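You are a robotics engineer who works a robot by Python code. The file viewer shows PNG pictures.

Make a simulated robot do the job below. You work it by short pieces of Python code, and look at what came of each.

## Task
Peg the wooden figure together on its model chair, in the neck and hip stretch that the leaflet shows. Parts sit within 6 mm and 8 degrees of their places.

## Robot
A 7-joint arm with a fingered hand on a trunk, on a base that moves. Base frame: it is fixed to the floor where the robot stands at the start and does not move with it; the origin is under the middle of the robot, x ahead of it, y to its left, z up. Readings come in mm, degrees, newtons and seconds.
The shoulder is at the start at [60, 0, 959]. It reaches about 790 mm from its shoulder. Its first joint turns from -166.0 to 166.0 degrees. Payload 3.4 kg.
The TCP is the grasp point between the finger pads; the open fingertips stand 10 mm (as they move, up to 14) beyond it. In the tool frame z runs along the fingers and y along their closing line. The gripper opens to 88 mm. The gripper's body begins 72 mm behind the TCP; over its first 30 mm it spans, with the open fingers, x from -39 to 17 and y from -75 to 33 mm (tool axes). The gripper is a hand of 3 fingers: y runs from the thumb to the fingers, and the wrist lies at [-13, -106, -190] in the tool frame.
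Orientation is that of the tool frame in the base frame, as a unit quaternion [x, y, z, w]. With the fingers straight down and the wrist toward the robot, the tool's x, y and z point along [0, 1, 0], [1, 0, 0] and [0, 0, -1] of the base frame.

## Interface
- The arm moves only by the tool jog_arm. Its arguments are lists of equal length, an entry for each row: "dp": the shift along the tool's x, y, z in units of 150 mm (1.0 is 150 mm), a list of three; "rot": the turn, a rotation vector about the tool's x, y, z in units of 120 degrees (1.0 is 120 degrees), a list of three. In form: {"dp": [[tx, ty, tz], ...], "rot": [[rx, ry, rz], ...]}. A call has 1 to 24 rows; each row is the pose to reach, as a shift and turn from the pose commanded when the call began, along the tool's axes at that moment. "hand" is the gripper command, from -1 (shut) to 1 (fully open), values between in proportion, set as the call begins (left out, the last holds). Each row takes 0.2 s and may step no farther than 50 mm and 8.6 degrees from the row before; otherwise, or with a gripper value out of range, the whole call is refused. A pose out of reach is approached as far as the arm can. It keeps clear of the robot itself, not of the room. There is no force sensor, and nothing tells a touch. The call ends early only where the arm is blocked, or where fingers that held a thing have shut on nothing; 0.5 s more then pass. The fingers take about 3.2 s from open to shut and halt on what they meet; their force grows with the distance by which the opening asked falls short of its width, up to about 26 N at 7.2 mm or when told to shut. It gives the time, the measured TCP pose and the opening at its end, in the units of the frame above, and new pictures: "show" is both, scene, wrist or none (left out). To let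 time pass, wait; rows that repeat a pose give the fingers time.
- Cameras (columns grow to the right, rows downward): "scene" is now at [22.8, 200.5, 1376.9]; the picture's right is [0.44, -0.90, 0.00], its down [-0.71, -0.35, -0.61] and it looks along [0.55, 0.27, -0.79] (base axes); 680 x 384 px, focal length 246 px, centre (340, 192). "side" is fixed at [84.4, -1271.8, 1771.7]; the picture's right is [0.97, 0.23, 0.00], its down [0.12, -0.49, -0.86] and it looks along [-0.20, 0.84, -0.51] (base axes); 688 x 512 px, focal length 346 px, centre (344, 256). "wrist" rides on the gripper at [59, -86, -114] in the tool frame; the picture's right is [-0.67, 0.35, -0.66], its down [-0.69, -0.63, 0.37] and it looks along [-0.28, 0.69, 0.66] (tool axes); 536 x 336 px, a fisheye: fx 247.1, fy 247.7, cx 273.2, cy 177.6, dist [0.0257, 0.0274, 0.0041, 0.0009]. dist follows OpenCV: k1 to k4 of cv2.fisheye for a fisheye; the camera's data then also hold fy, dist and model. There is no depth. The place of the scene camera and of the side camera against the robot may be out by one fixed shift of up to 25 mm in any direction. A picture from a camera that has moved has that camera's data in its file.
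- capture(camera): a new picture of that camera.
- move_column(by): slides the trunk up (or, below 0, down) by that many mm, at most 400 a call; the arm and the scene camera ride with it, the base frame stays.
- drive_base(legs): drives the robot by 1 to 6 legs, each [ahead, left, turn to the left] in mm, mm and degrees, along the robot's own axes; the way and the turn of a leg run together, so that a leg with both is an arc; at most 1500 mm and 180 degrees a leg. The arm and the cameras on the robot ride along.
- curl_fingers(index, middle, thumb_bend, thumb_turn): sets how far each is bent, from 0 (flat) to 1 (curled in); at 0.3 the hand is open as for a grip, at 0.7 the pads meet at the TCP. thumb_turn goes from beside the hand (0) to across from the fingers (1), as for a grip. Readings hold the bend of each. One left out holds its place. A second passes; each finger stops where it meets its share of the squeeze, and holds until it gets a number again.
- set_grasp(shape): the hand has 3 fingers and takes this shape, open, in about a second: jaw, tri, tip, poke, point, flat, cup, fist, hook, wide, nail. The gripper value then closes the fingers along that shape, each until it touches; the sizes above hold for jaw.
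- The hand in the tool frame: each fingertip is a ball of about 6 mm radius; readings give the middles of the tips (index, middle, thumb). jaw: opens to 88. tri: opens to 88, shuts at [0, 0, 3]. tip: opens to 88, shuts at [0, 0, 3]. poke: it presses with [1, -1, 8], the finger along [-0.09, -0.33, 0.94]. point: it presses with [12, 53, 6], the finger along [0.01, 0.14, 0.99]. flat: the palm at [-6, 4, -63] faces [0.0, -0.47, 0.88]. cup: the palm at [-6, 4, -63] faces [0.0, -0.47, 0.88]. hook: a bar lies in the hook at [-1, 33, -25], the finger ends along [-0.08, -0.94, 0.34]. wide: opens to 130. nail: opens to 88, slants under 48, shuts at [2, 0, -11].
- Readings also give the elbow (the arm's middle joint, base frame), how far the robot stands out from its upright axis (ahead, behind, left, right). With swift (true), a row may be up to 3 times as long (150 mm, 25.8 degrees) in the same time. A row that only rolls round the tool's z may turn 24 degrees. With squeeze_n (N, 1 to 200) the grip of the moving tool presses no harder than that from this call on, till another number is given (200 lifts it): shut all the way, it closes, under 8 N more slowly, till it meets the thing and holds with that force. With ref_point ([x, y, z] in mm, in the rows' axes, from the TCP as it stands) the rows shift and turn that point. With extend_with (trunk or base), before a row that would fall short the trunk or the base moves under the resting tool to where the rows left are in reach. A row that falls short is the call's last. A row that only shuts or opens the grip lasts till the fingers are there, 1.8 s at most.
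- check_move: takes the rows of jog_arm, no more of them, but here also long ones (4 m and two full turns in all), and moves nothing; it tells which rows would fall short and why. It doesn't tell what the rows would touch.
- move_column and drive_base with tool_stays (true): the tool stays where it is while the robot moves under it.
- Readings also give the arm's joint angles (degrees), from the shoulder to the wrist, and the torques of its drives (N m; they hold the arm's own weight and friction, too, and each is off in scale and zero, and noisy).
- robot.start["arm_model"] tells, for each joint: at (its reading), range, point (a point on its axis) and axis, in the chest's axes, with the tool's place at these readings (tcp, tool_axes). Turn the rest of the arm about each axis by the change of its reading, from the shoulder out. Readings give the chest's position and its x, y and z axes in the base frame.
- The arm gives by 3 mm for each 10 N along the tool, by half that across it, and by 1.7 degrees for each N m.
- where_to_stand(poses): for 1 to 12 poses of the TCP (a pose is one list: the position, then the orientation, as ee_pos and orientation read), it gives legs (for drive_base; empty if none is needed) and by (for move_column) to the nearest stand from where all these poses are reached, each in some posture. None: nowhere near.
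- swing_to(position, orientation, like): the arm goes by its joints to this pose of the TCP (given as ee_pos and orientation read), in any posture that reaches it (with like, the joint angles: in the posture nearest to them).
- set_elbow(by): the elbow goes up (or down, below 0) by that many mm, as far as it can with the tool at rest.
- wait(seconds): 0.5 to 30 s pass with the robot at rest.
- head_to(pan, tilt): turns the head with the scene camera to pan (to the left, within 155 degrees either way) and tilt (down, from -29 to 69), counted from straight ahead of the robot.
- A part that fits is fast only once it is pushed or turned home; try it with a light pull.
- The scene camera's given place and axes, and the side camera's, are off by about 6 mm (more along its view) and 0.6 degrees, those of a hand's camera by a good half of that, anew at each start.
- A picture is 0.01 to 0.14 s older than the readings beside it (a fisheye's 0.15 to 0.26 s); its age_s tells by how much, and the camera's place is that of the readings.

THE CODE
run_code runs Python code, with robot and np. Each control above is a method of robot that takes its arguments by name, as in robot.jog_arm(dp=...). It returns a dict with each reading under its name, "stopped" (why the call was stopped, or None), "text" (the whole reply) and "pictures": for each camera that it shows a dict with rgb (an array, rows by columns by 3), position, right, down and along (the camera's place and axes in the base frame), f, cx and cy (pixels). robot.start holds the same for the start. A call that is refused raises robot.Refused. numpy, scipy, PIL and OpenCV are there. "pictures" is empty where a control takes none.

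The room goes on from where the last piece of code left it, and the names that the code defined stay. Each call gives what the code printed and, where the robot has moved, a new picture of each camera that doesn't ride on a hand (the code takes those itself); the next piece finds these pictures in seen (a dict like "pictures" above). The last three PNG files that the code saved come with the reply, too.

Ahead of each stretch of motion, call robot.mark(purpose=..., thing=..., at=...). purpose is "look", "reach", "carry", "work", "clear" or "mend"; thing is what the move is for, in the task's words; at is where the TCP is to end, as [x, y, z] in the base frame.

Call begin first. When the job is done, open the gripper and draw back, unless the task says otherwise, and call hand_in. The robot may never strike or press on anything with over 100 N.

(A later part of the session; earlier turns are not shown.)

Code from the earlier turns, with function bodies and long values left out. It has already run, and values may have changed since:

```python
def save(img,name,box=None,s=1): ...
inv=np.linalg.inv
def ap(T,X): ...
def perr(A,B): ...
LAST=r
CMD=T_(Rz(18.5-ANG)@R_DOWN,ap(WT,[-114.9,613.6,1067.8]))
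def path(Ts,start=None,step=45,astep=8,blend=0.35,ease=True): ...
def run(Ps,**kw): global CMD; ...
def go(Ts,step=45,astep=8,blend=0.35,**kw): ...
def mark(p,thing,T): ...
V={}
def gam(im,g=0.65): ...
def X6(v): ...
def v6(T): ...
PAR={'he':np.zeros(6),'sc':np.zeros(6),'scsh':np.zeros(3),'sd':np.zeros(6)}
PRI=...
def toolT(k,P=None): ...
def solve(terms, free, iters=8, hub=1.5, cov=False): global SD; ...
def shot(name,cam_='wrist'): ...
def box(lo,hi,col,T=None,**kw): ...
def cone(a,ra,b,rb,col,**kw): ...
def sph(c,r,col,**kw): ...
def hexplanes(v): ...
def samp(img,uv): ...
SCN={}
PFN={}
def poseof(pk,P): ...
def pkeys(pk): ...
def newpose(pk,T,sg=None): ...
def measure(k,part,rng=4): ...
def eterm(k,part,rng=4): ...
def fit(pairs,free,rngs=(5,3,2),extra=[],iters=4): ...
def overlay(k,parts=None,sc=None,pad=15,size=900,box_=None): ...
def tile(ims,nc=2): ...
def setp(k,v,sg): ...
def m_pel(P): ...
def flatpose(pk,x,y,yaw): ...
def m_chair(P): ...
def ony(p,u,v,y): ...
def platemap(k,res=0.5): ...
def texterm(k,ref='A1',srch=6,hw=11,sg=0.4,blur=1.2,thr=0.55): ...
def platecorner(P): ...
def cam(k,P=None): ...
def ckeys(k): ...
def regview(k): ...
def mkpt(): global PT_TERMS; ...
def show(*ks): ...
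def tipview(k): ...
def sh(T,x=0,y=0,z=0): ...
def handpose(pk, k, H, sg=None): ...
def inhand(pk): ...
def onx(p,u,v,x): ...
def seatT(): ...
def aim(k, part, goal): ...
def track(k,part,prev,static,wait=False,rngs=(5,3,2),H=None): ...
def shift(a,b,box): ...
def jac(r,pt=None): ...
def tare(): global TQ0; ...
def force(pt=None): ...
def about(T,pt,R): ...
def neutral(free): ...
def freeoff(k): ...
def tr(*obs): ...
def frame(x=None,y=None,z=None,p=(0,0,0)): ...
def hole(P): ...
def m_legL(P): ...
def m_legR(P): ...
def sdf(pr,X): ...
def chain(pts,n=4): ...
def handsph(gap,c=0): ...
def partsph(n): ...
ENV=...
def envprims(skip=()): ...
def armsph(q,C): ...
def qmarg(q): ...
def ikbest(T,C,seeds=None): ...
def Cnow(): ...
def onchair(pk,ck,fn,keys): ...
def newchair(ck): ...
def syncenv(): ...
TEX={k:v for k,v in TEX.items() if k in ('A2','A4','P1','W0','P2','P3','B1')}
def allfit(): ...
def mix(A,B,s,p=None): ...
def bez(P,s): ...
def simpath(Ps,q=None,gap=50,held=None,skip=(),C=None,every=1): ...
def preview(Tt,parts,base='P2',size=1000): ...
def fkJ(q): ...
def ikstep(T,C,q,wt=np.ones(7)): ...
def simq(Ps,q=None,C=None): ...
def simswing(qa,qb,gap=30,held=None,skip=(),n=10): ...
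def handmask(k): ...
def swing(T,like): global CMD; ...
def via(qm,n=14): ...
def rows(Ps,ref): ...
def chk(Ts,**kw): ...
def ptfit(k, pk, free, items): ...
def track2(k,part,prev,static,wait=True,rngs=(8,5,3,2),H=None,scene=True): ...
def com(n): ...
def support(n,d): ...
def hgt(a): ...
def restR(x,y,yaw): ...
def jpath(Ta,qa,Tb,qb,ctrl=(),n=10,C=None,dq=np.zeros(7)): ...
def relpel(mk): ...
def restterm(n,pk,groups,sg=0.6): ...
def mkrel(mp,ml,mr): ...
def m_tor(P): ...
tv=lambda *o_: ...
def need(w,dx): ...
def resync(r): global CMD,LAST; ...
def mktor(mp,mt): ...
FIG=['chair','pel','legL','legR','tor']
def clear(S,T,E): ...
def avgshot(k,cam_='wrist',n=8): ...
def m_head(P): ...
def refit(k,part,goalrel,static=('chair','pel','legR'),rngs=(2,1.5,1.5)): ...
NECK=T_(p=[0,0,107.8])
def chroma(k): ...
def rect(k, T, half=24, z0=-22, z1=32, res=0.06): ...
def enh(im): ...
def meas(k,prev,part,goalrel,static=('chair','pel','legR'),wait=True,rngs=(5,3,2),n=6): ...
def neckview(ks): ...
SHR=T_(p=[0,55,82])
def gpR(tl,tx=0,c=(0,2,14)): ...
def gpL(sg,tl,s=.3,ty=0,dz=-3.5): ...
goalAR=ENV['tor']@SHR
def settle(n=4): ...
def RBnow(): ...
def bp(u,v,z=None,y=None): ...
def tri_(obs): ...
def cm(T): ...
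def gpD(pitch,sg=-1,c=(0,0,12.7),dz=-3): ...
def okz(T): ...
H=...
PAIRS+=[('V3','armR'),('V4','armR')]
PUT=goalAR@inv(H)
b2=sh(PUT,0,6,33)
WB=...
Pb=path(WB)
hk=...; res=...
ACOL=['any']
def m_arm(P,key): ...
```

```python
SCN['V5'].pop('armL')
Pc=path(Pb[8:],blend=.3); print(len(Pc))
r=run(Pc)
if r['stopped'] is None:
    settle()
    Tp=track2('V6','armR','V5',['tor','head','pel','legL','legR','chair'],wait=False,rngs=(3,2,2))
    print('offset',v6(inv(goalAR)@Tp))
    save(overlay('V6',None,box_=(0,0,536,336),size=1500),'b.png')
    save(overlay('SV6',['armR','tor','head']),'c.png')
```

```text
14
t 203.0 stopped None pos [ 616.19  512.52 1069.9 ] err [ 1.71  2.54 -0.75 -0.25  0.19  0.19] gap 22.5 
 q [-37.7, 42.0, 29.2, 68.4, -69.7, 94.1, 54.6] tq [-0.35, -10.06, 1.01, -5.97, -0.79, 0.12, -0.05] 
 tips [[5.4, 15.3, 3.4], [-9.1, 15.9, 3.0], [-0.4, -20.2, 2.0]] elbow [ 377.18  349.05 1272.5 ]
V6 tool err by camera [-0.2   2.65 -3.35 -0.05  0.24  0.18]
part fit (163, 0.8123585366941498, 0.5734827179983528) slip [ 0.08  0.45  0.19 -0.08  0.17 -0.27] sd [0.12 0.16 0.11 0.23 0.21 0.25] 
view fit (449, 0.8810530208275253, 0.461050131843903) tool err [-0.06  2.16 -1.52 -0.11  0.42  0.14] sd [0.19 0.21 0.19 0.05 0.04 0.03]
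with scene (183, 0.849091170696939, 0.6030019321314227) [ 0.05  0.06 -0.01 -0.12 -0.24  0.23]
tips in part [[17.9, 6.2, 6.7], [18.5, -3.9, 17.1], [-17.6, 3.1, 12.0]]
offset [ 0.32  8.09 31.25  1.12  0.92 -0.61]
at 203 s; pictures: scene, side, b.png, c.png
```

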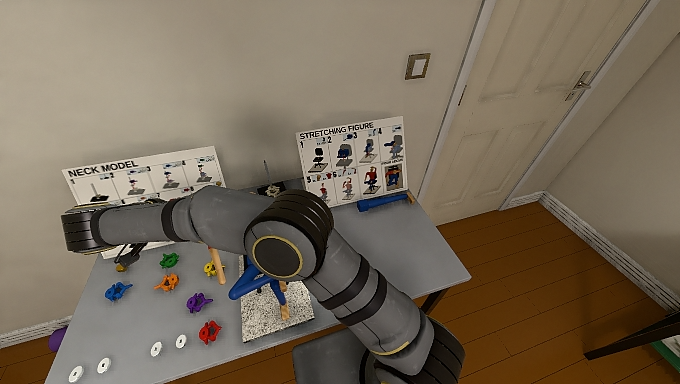

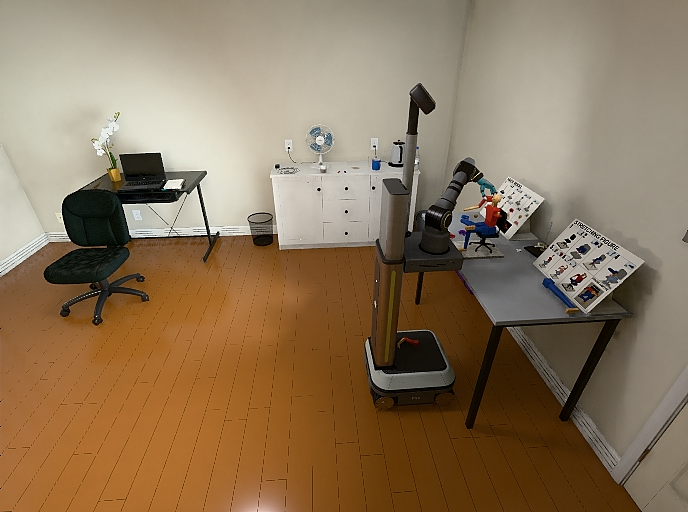

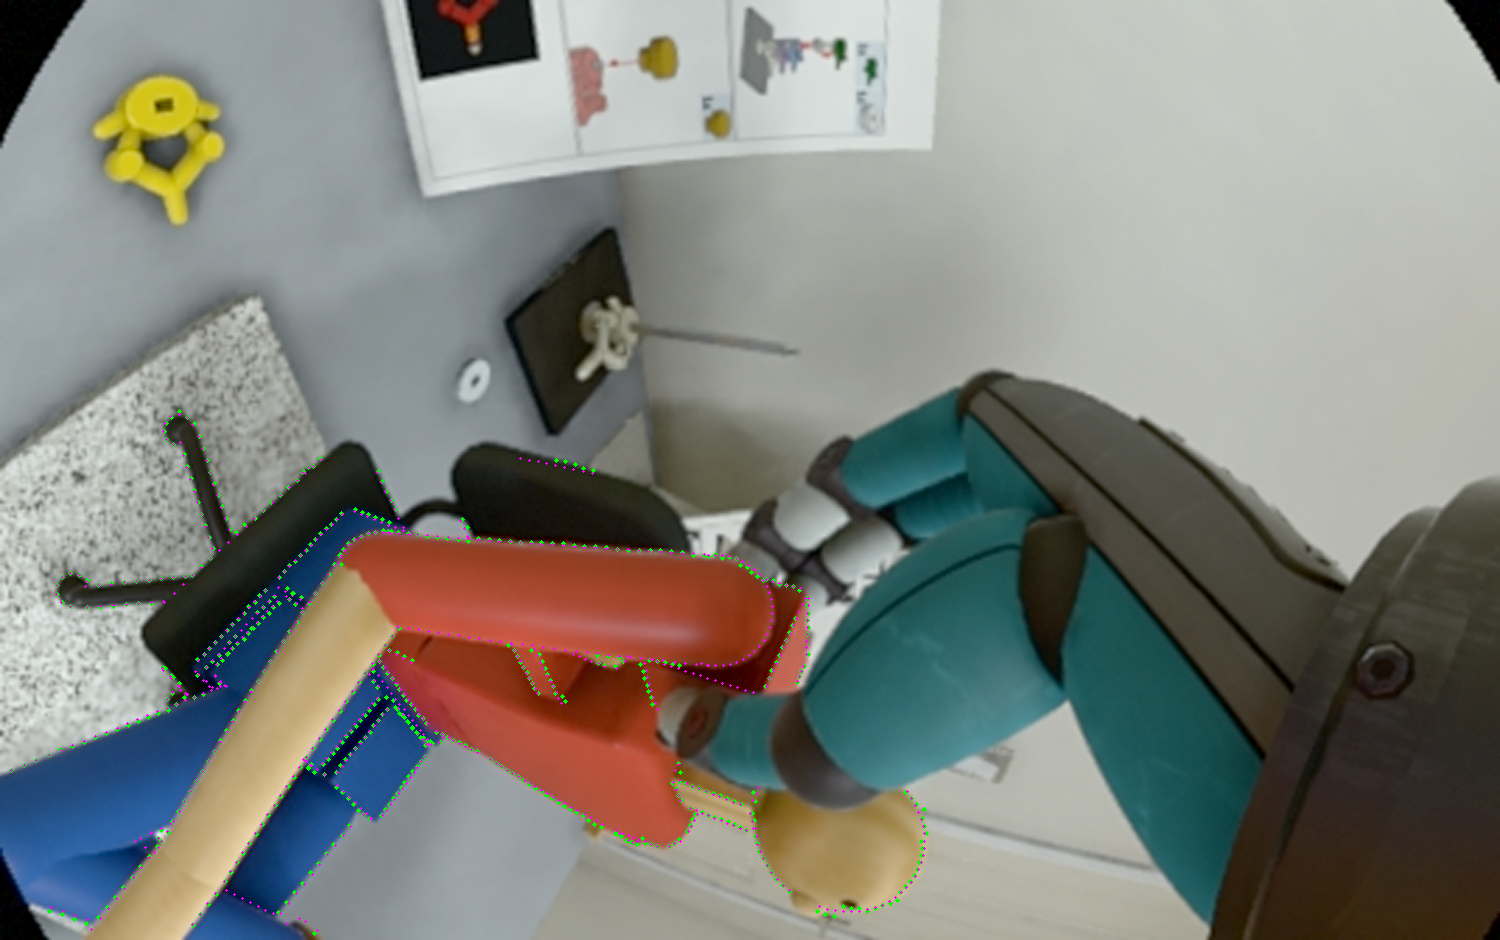

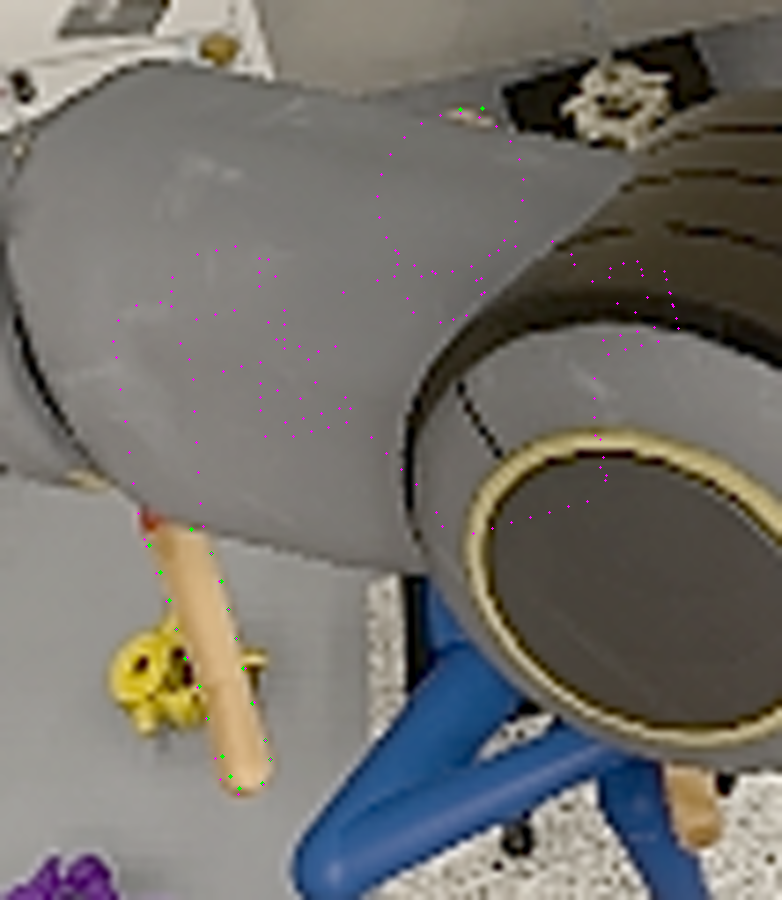

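```python
def mktorv(k):
    newpose('tor_'+k,ENV['tor'],[.6,.6,.3,1,1,1.5]); SCN[k]['tor']='tor_'+k
    PFN['head@'+k]=(lambda P:poseof('tor_'+k,P)@NECK@X6(P['m_head']),['tor_'+k,'m_head']); SCN[k]['head']='head@'+k
def refit1(k,part,goalrel,static=('chair','pel','legR','legL','head'),rngs=(3,2,1.5)):
    pr=[(k,n) for n in [part,'tor',*static]]
    r_=fit(pr,['v_'+k,'tor_'+k,'h_'+part+'_'+k],rngs,[TEX[k]])
    Tt=poseof('tor_'+k,PAR); Th=poseof(part+'_'+k,PAR)
    print(k,r_,'tor',PAR['tor_'+k],SD['tor_'+k],'tool',perr(toolT(k),V[k]['cmd']),'\n  peg top',ap(Tt@goalrel,[0,0,15.6]).round(2),'slip',PAR['h_'+part+'_'+k],'\n  REL',v6(inv(Tt@goalrel)@Th))
    return Tt@goalrel,Th
shot('V6'); avgshot('V6',n=8); mktorv('V6'); fit([('V6',n) for n in FIG],['v_V6'],(4,3)); TEX['V6']=texterm('V6')
gA,Ta=refit1('V6','armR',SHR); print(ap(goalAR,[0,0,15.6]).round(2))
for k in ['V3','V4','V5','V6']: print(k,v6(inv(inhand('armR_V6'))@inhand('armR_'+k)))
for k in ['P3','P5','P7','T4','T6','T7']:
    n='pel' if k[0]=='P' else 'tor'
    try: print(k,ap(inv(poseof(SCN[k][n],PAR))@toolT(k),V[k]['tips']).round(1).tolist())
    except Exception as e: print(k,e)
save(overlay('V6',['armR','tor','head'],box_=(130,180,340,336),size=1600),'a.png')
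save(gam(V['V6']['rgb']),'b.png',(130,180,340,336),7.6)
```

```text
V6 tool err by camera [-0.2   2.65 -3.35 -0.05  0.24  0.18]
V6 noise 6.92 3.38
V6 (588, 0.7527791427676711, 0.4323438065407931) tor [-0.34  0.63 -0.15  0.22  0.14 -0.42] [0.17 0.45 0.19 0.18 0.09 0.14] tool [ 0.19  1.94 -1.72 -0.11  0.47  0.02] 
  peg top [ 611.9   499.68 1040.54] slip [ 0.05  0.47  0.21 -0.13  0.22 -0.34] 
  REL [ 0.06  7.63 31.    0.97  1.12 -0.61]
[ 611.61  499.41 1040.48]
V3 [-0.14  0.03  0.47  0.04  0.07 -0.56]
V4 [-0.23  0.02  0.24 -1.28 -0.78  1.04]
V5 [-0.04 -0.47 -0.21  0.13 -0.22  0.34]
V6 [-0.  0.  0. -0. -0. -0.]
P3 [[23.5, 3.7, 29.8], [25.0, -10.6, 30.8], [-21.9, -1.8, 29.9]]
P5 [[24.4, 4.9, 29.5], [24.9, -10.3, 29.7], [-21.9, -1.8, 29.4]]
P7 [[23.5, 3.9, 30.2], [24.7, -10.3, 30.1], [-22.0, -1.7, 29.6]]
T4 [[24.9, 7.0, 89.2], [25.5, -8.0, 85.0], [-23.3, 0.3, 88.8]]
T6 [[23.9, 6.4, 89.8], [25.3, -8.4, 85.1], [-21.8, -0.4, 88.6]]
T7 [[23.7, 5.2, 90.2], [24.6, -7.6, 85.4], [-22.8, 3.5, 89.7]]
at 203 s; pictures: a.png, b.png
```

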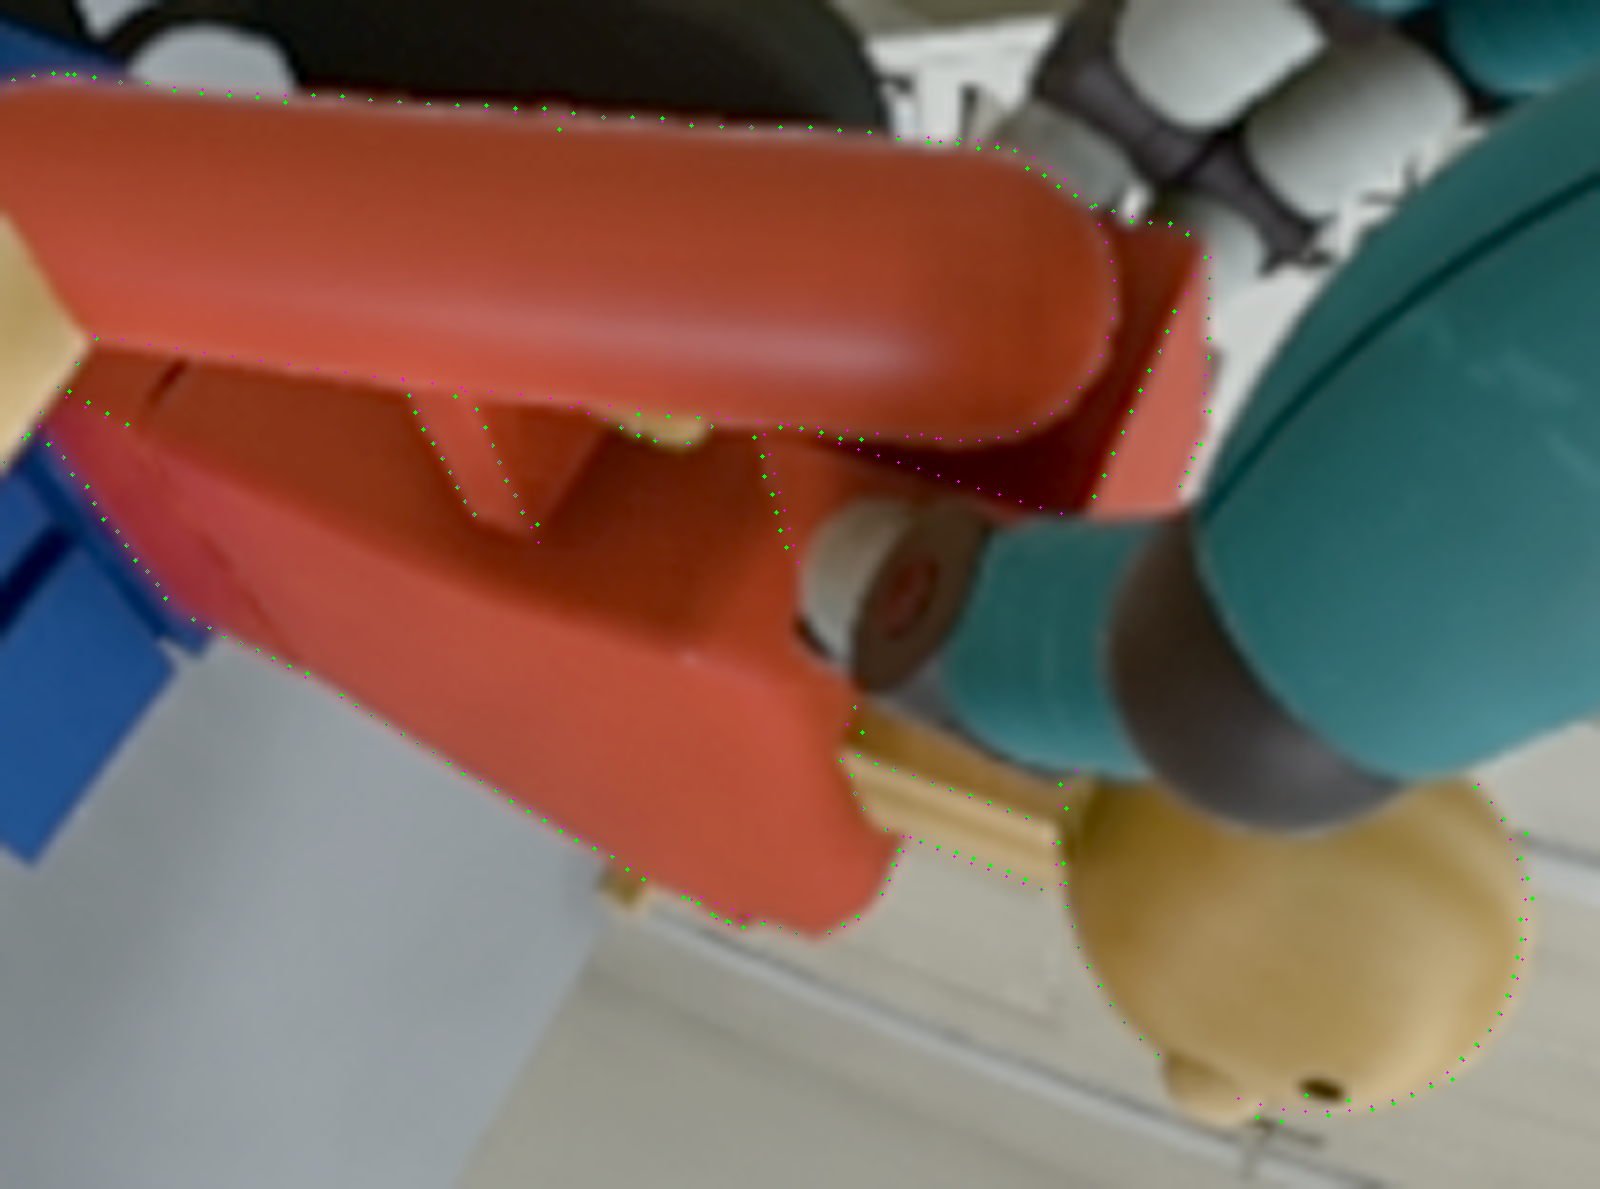

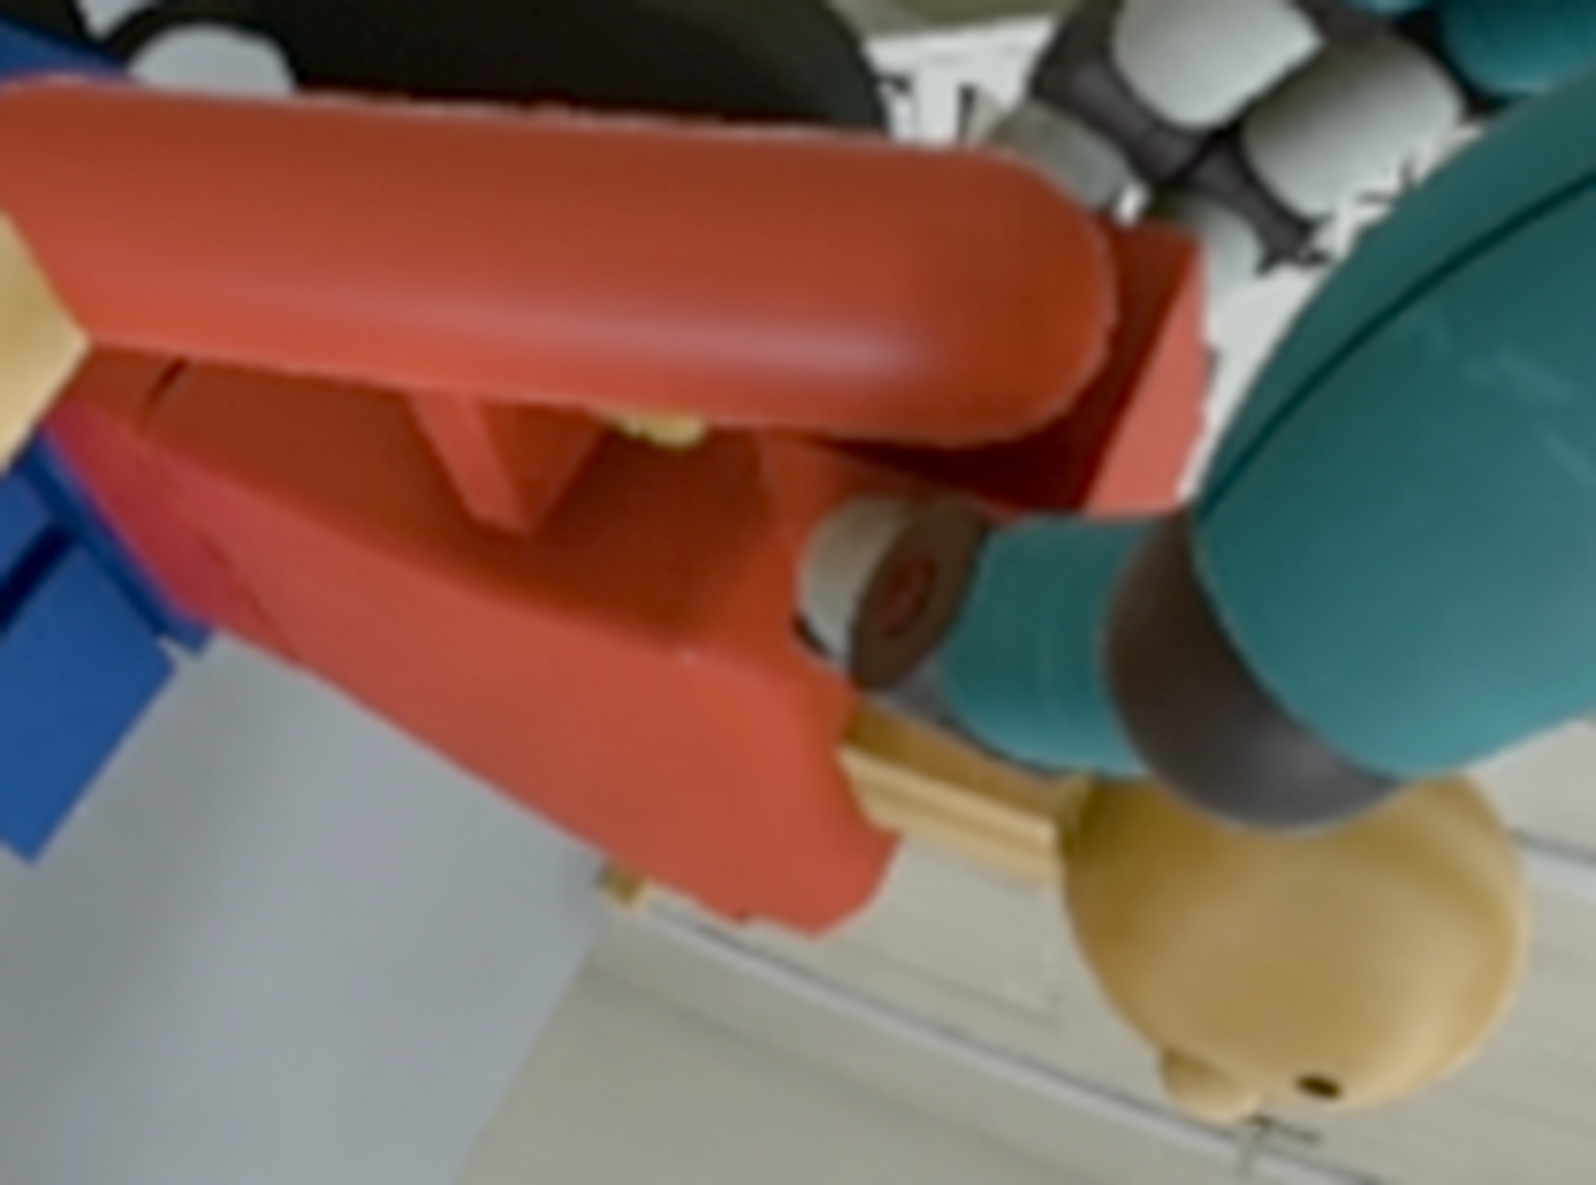

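```python
def meas1(k,prev,part,goalrel,rngs=(3,2,2)):
    settle(6); shot(k); avgshot(k,n=5); SCN[k]=dict(SCN[prev]); pk=part+'_'+k; SCN[k][part]=pk
    hk=handpose(pk,k,inhand(part+'_'+prev),[4,4,4,5,5,5]); a=fit([(k,part)],[hk],rngs); print('part fit',a)
    mktorv(k); fit([(k,n) for n in FIG],['v_'+k],(5,3)); TEX[k]=texterm(k)
    out=refit1(k,part,goalrel,static=[n for n in FIG if n!='tor'])
    print('tips in part',ap(inv(inhand(pk)),V[k]['tips']).round(1).tolist()); return out
T1=aim('V6','armR',gA@X6([0.6,0.3,18.3,0.3,0.3,0]))
r=run([sh(mix(CMD,T1,.6),0,0,4),sh(T1,0,0,6),sh(T1,0,0,2.5),T1])
gA,Ta=meas1('V7','V6','armR',SHR)
save(overlay('V7',['armR','tor','head'],box_=(130,180,340,336),size=1400),'a.png')
```

```text
t 204.3 stopped None pos [ 613.13  501.95 1057.7 ] err [-1.8  -0.92 -0.21 -0.02 -0.01  0.09] gap 22.0 
 q [-35.1, 41.0, 31.3, 73.8, -71.8, 92.7, 57.9] tq [-0.33, -9.31, 1.12, -5.74, -0.75, 0.07, 0.04] 
 tips [[4.8, 16.6, 4.6], [-9.8, 15.7, 3.1], [-0.6, -20.3, 3.3]] elbow [ 377.24  341.36 1278.9 ]
V7 tool err by camera [ 0.05 -0.5  -0.16  0.17 -0.    0.03]
V7 noise 1.22 2.34
part fit (156, 0.9646270191173772, 0.4717594530914019)
V7 (601, 0.7283647889436855, 0.4117475730323319) tor [-0.44  0.92 -0.11 -0.08  0.06 -0.76] [0.17 0.39 0.18 0.16 0.09 0.16] tool [-0.7  -0.07  1.2   0.09  0.22 -0.08] 
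  peg top [ 611.95  500.48 1040.29] slip [ 0.27 -0.75  0.05 -1.26 -0.28 -0.68] 
  REL [-0.12 -3.21 21.45 -0.47 -0.15 -0.43]
tips in part [[18.9, 6.0, 6.3], [18.2, -3.7, 17.3], [-17.9, 2.3, 11.2]]
at 204 s; pictures: scene, side, a.png
```

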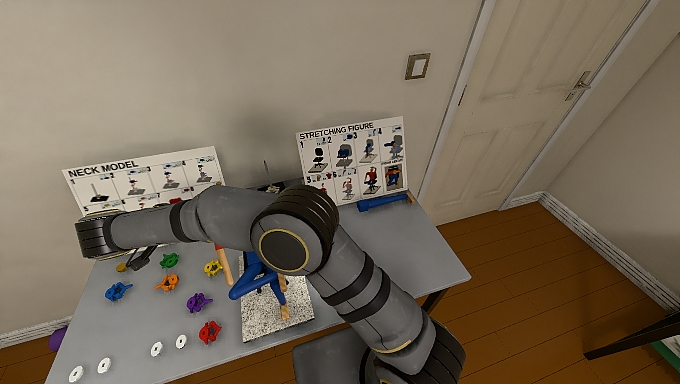

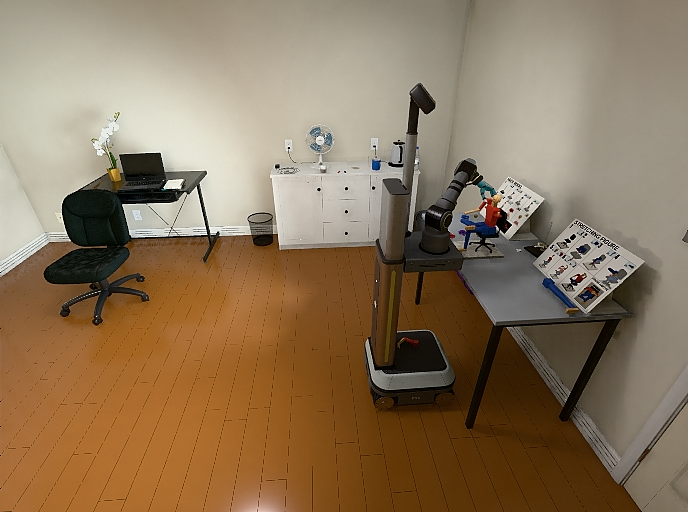

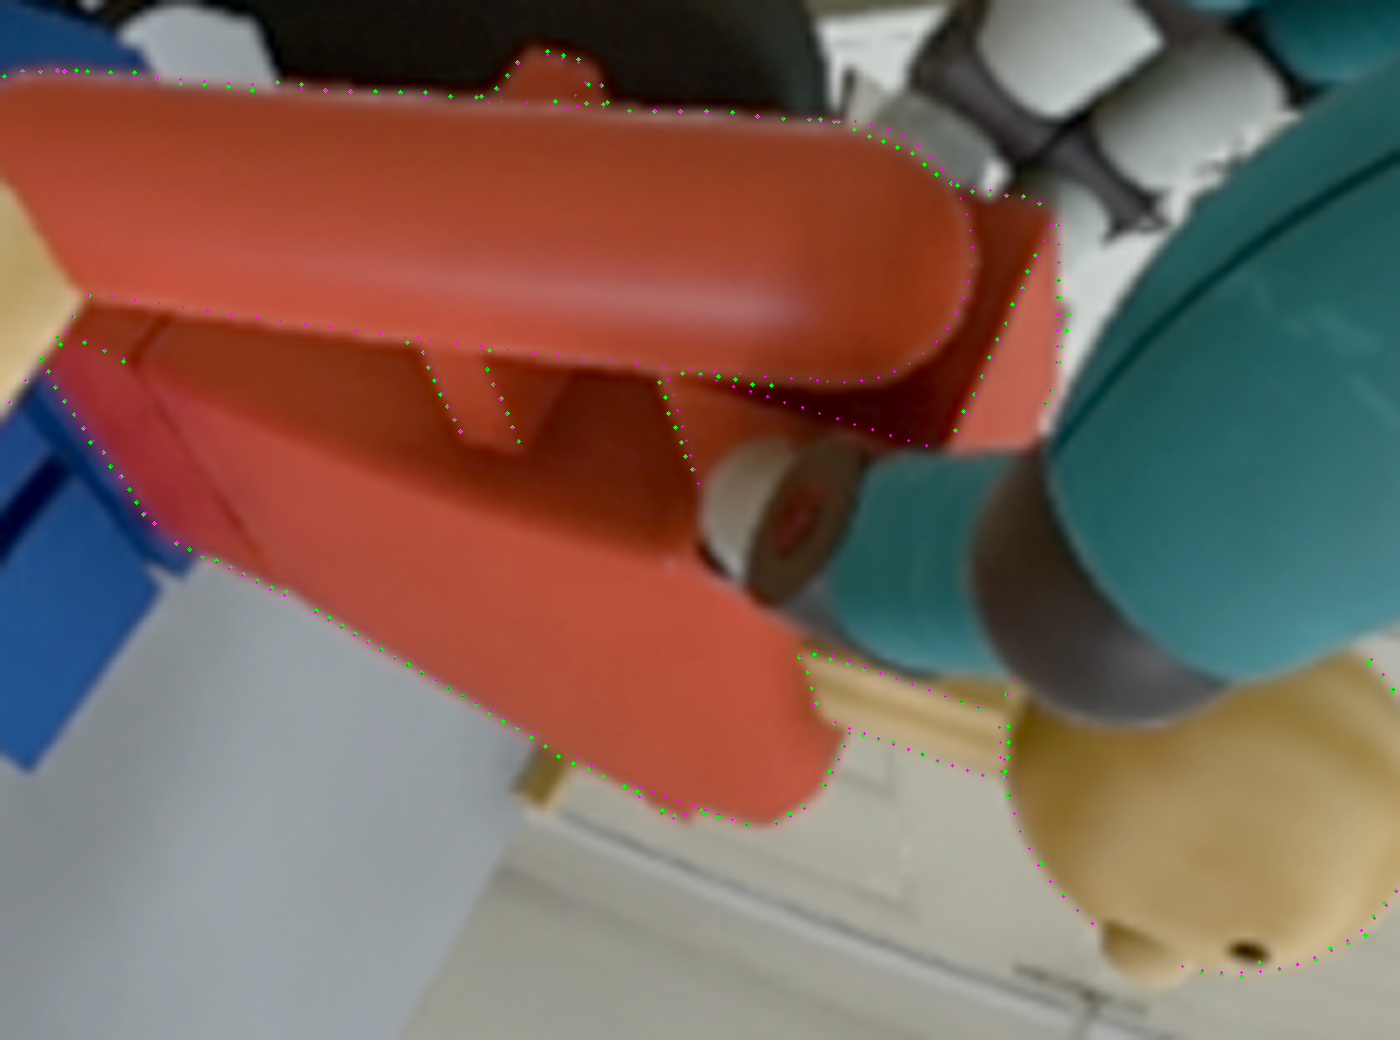

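```python
r=run([sh(CMD,0.2,1.9,-1.5),sh(CMD,0.2,1.9,-3.4)])
gA,Ta=meas1('V8','V7','armR',SHR)
print([v6(inv(inhand('armR_V8'))@inhand('armR_'+k))[:3].tolist() for k in ['V3','V4','V5','V6','V7']])
save(overlay('V8',['armR','tor','head'],box_=(130,180,340,336),size=1400),'a.png')
```

```text
t 205.0 stopped None pos [ 614.31  503.99 1055.6 ] err [-0.82 -0.78  1.09 -0.03  0.17  0.12] gap 22.0 
 q [-35.5, 41.7, 31.2, 73.1, -71.9, 92.8, 58.0] tq [-0.65, -9.34, 1.19, -6.27, -0.87, 0.18, 0.03] 
 tips [[4.8, 16.6, 4.6], [-9.8, 15.7, 3.1], [-0.3, -19.5, 1.8]] elbow [ 378.56  342.52 1274.4 ]
V8 tool err by camera [0.1  0.21 0.06 0.15 0.08 0.17]
V8 noise 1.23 1.6
part fit (156, 0.8814286155166284, 0.4502014377238469)
V8 (603, 0.7326266199487416, 0.39809429850379735) tor [-0.37  1.13 -0.03  0.02  0.04 -0.72] [0.16 0.39 0.18 0.16 0.09 0.15] tool [-0.81 -0.15  1.51  0.09  0.32 -0.08] 
  peg top [ 611.96  500.53 1040.47] slip [-0.01  0.02  0.02 -0.07  0.03 -0.07] 
  REL [ 0.01 -1.39 18.21 -0.63  0.   -0.53]
tips in part [[18.9, 6.0, 6.3], [18.2, -3.7, 17.3], [-17.2, 3.5, 12.0]]
[[-0.409545779943397, 0.7501670749676856, 0.4264587803092681], [-0.4976211086783917, 0.7467349059725246, 0.19260152833764543], [-0.31144421033197434, 0.2698255888527168, -0.27357153642498666], [-0.27277617080005623, 0.7320328732555801, -0.0484248529645086], [0.005858808035743124, -0.020176871882715552, -0.018752493648692692]]
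at 205 s; pictures: scene, side, a.png
```

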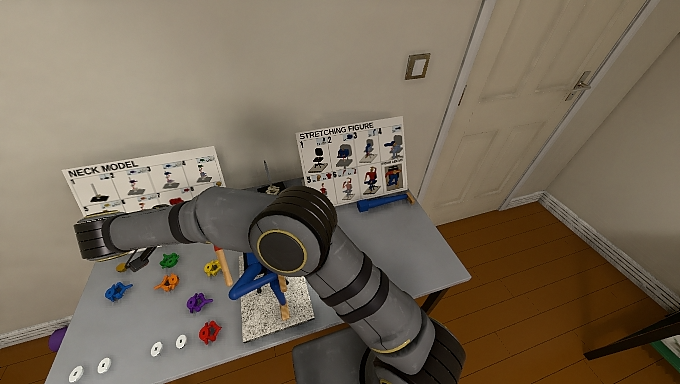

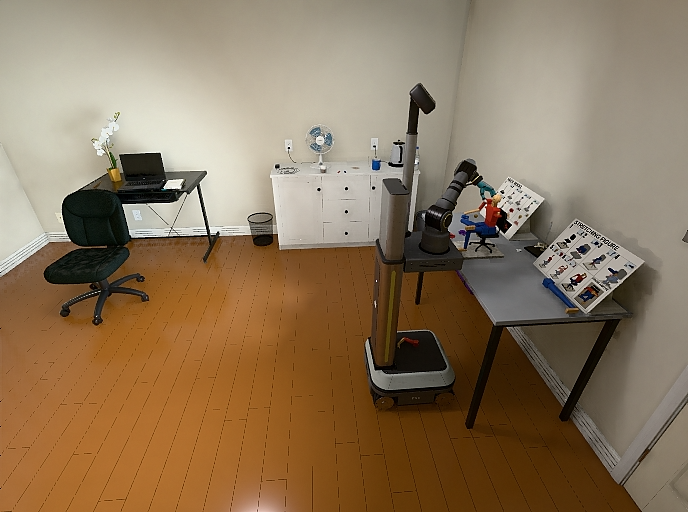

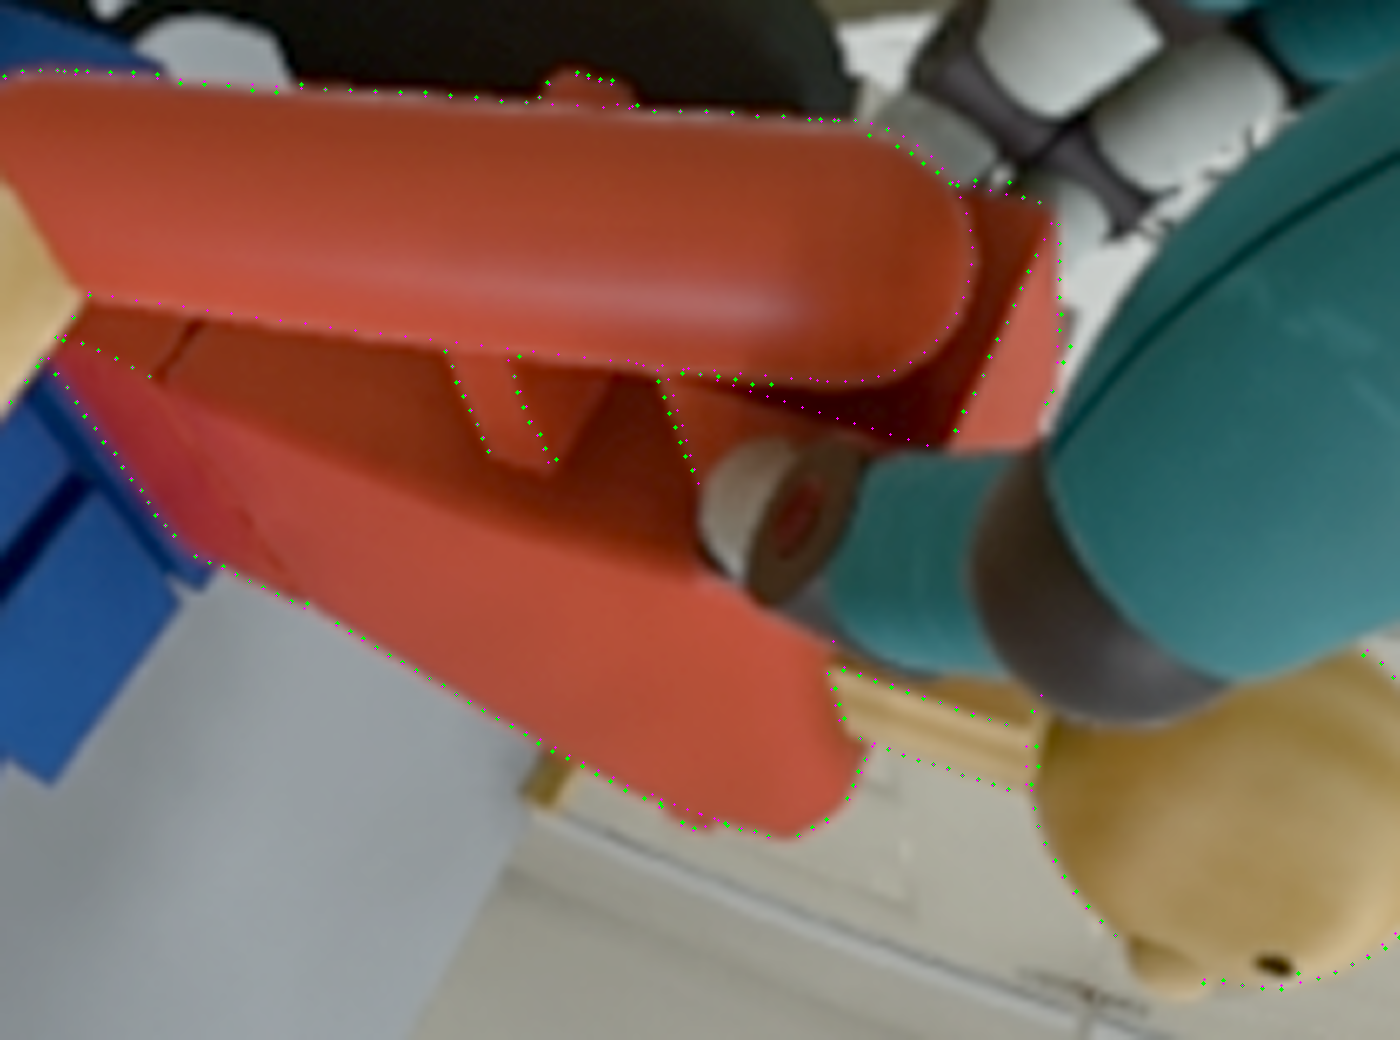

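```python
mark('work','right arm',sh(CMD,0.4,0.5,-19))
Tc=sh(CMD,0.35,0.55,0)
r=run([sh(Tc,0,0,-1.2),sh(Tc,0,0,-3),sh(Tc,0,0,-4.8),sh(Tc,0,0,-6.6)])
gA,Ta=meas1('V9','V8','armR',SHR)
save(overlay('V9',['armR','tor','head'],box_=(130,180,340,336),size=1400),'a.png')
```

```text
t 206.1 stopped None pos [ 614.77  505.42 1047.8 ] err [-0.72  0.1  -0.11 -0.03  0.17  0.12] gap 22.0 
 q [-35.7, 42.4, 30.9, 73.3, -72.1, 92.2, 58.7] tq [-0.02, -9.46, 1.21, -5.74, -0.85, 0.02, 0.05] 
 tips [[4.8, 16.6, 4.6], [-9.8, 15.7, 3.1], [0.0, -20.0, 3.5]] elbow [ 382.8   342.01 1272.3 ]
V9 tool err by camera [-0.39 -0.8  -0.36  0.1  -0.1   0.08]
V9 noise 1.28 0.95
part fit (155, 0.9698204035130813, 0.4845113798331642)
V9 (618, 0.7410915114697503, 0.44392445145275095) tor [-0.2   0.78 -0.13  0.18  0.18 -0.58] [0.15 0.4  0.18 0.17 0.08 0.15] tool [ 0.2   0.37  1.53  0.12  0.39 -0.1 ] 
  peg top [ 612.24  499.91 1040.52] slip [ 0.05 -0.49 -0.   -0.79  0.36 -0.01] 
  REL [ 1.22 -0.24 11.6  -1.54  0.3  -0.71]
tips in part [[18.8, 6.4, 6.5], [18.0, -3.5, 17.4], [-17.8, 2.9, 10.5]]
at 206 s; pictures: scene, side, a.png
```

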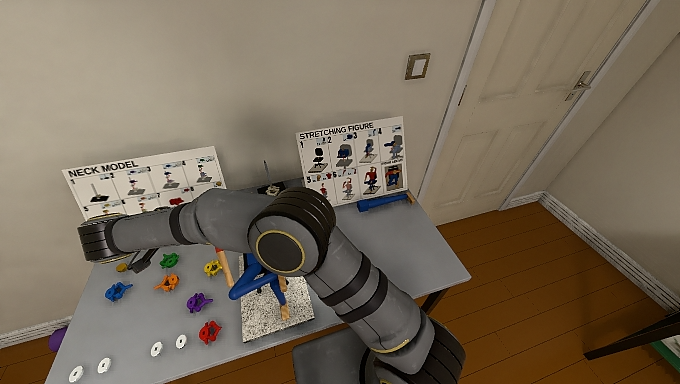

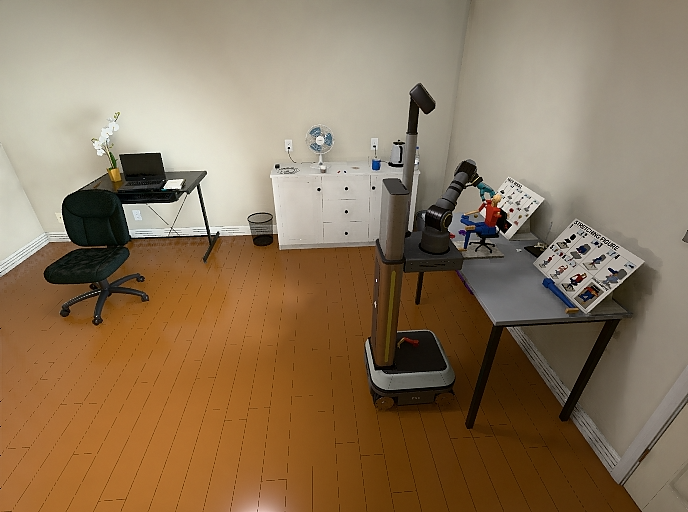

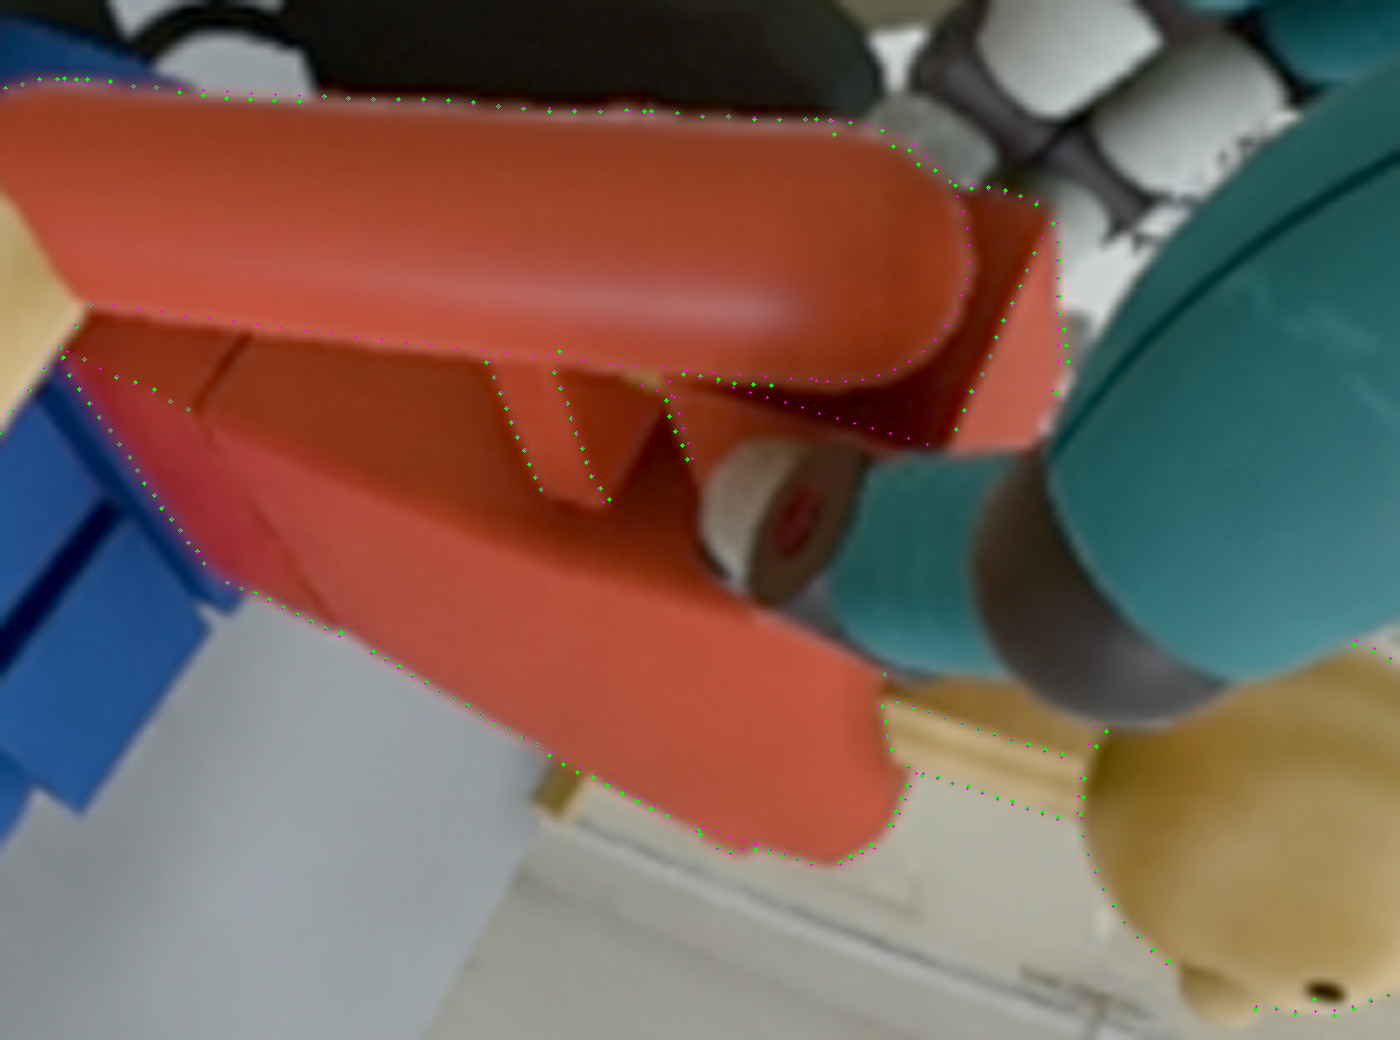

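```python
Tc=sh(CMD,-0.6,0,0)
r=run([sh(Tc,0,0,-z) for z in (2.5,5.5,8.5,11,13)])
gA,Ta=meas1('V10','V9','armR',SHR)
save(overlay('V10',['armR','tor','head'],box_=(130,180,340,336),size=1400),'a.png')
save(gam(V['V10']['rgb']),'b.png',None,2.5)
```

```text
t 207.5 stopped None pos [ 614.7   505.86 1036.  ] err [-0.18  0.54  1.09 -0.02 -0.01  0.09] gap 21.7 
 q [-35.9, 43.2, 30.5, 74.1, -72.3, 91.5, 60.2] tq [-0.85, -8.16, 1.03, -5.21, -0.12, 0.0, 0.06] 
 tips [[4.8, 16.6, 4.6], [-9.8, 15.7, 3.1], [-0.6, -19.5, 2.0]] elbow [ 385.55  347.32 1269.7 ]
V10 tool err by camera [-1.    2.15  1.52  0.15 -0.02  0.09]
V10 noise 4.73 3.72
part fit (161, 1.000270830152486, 0.4872226604336154)
V10 (627, 0.7546106765087447, 0.41326986548236383) tor [-0.11  0.82  0.06 -0.19  0.24 -0.25] [0.15 0.33 0.17 0.14 0.08 0.15] tool [-0.    0.79  2.35  0.12  0.42  0.02] 
  peg top [ 612.1   500.58 1040.36] slip [-0.24  0.52  0.41  1.16  0.04  0.54] 
  REL [ 0.45  0.16 -0.02 -0.01  0.32 -0.39]
tips in part [[19.1, 5.8, 6.0], [18.2, -3.8, 17.1], [-17.0, 3.3, 11.5]]
at 207 s; pictures: scene, side, a.png, b.png
```

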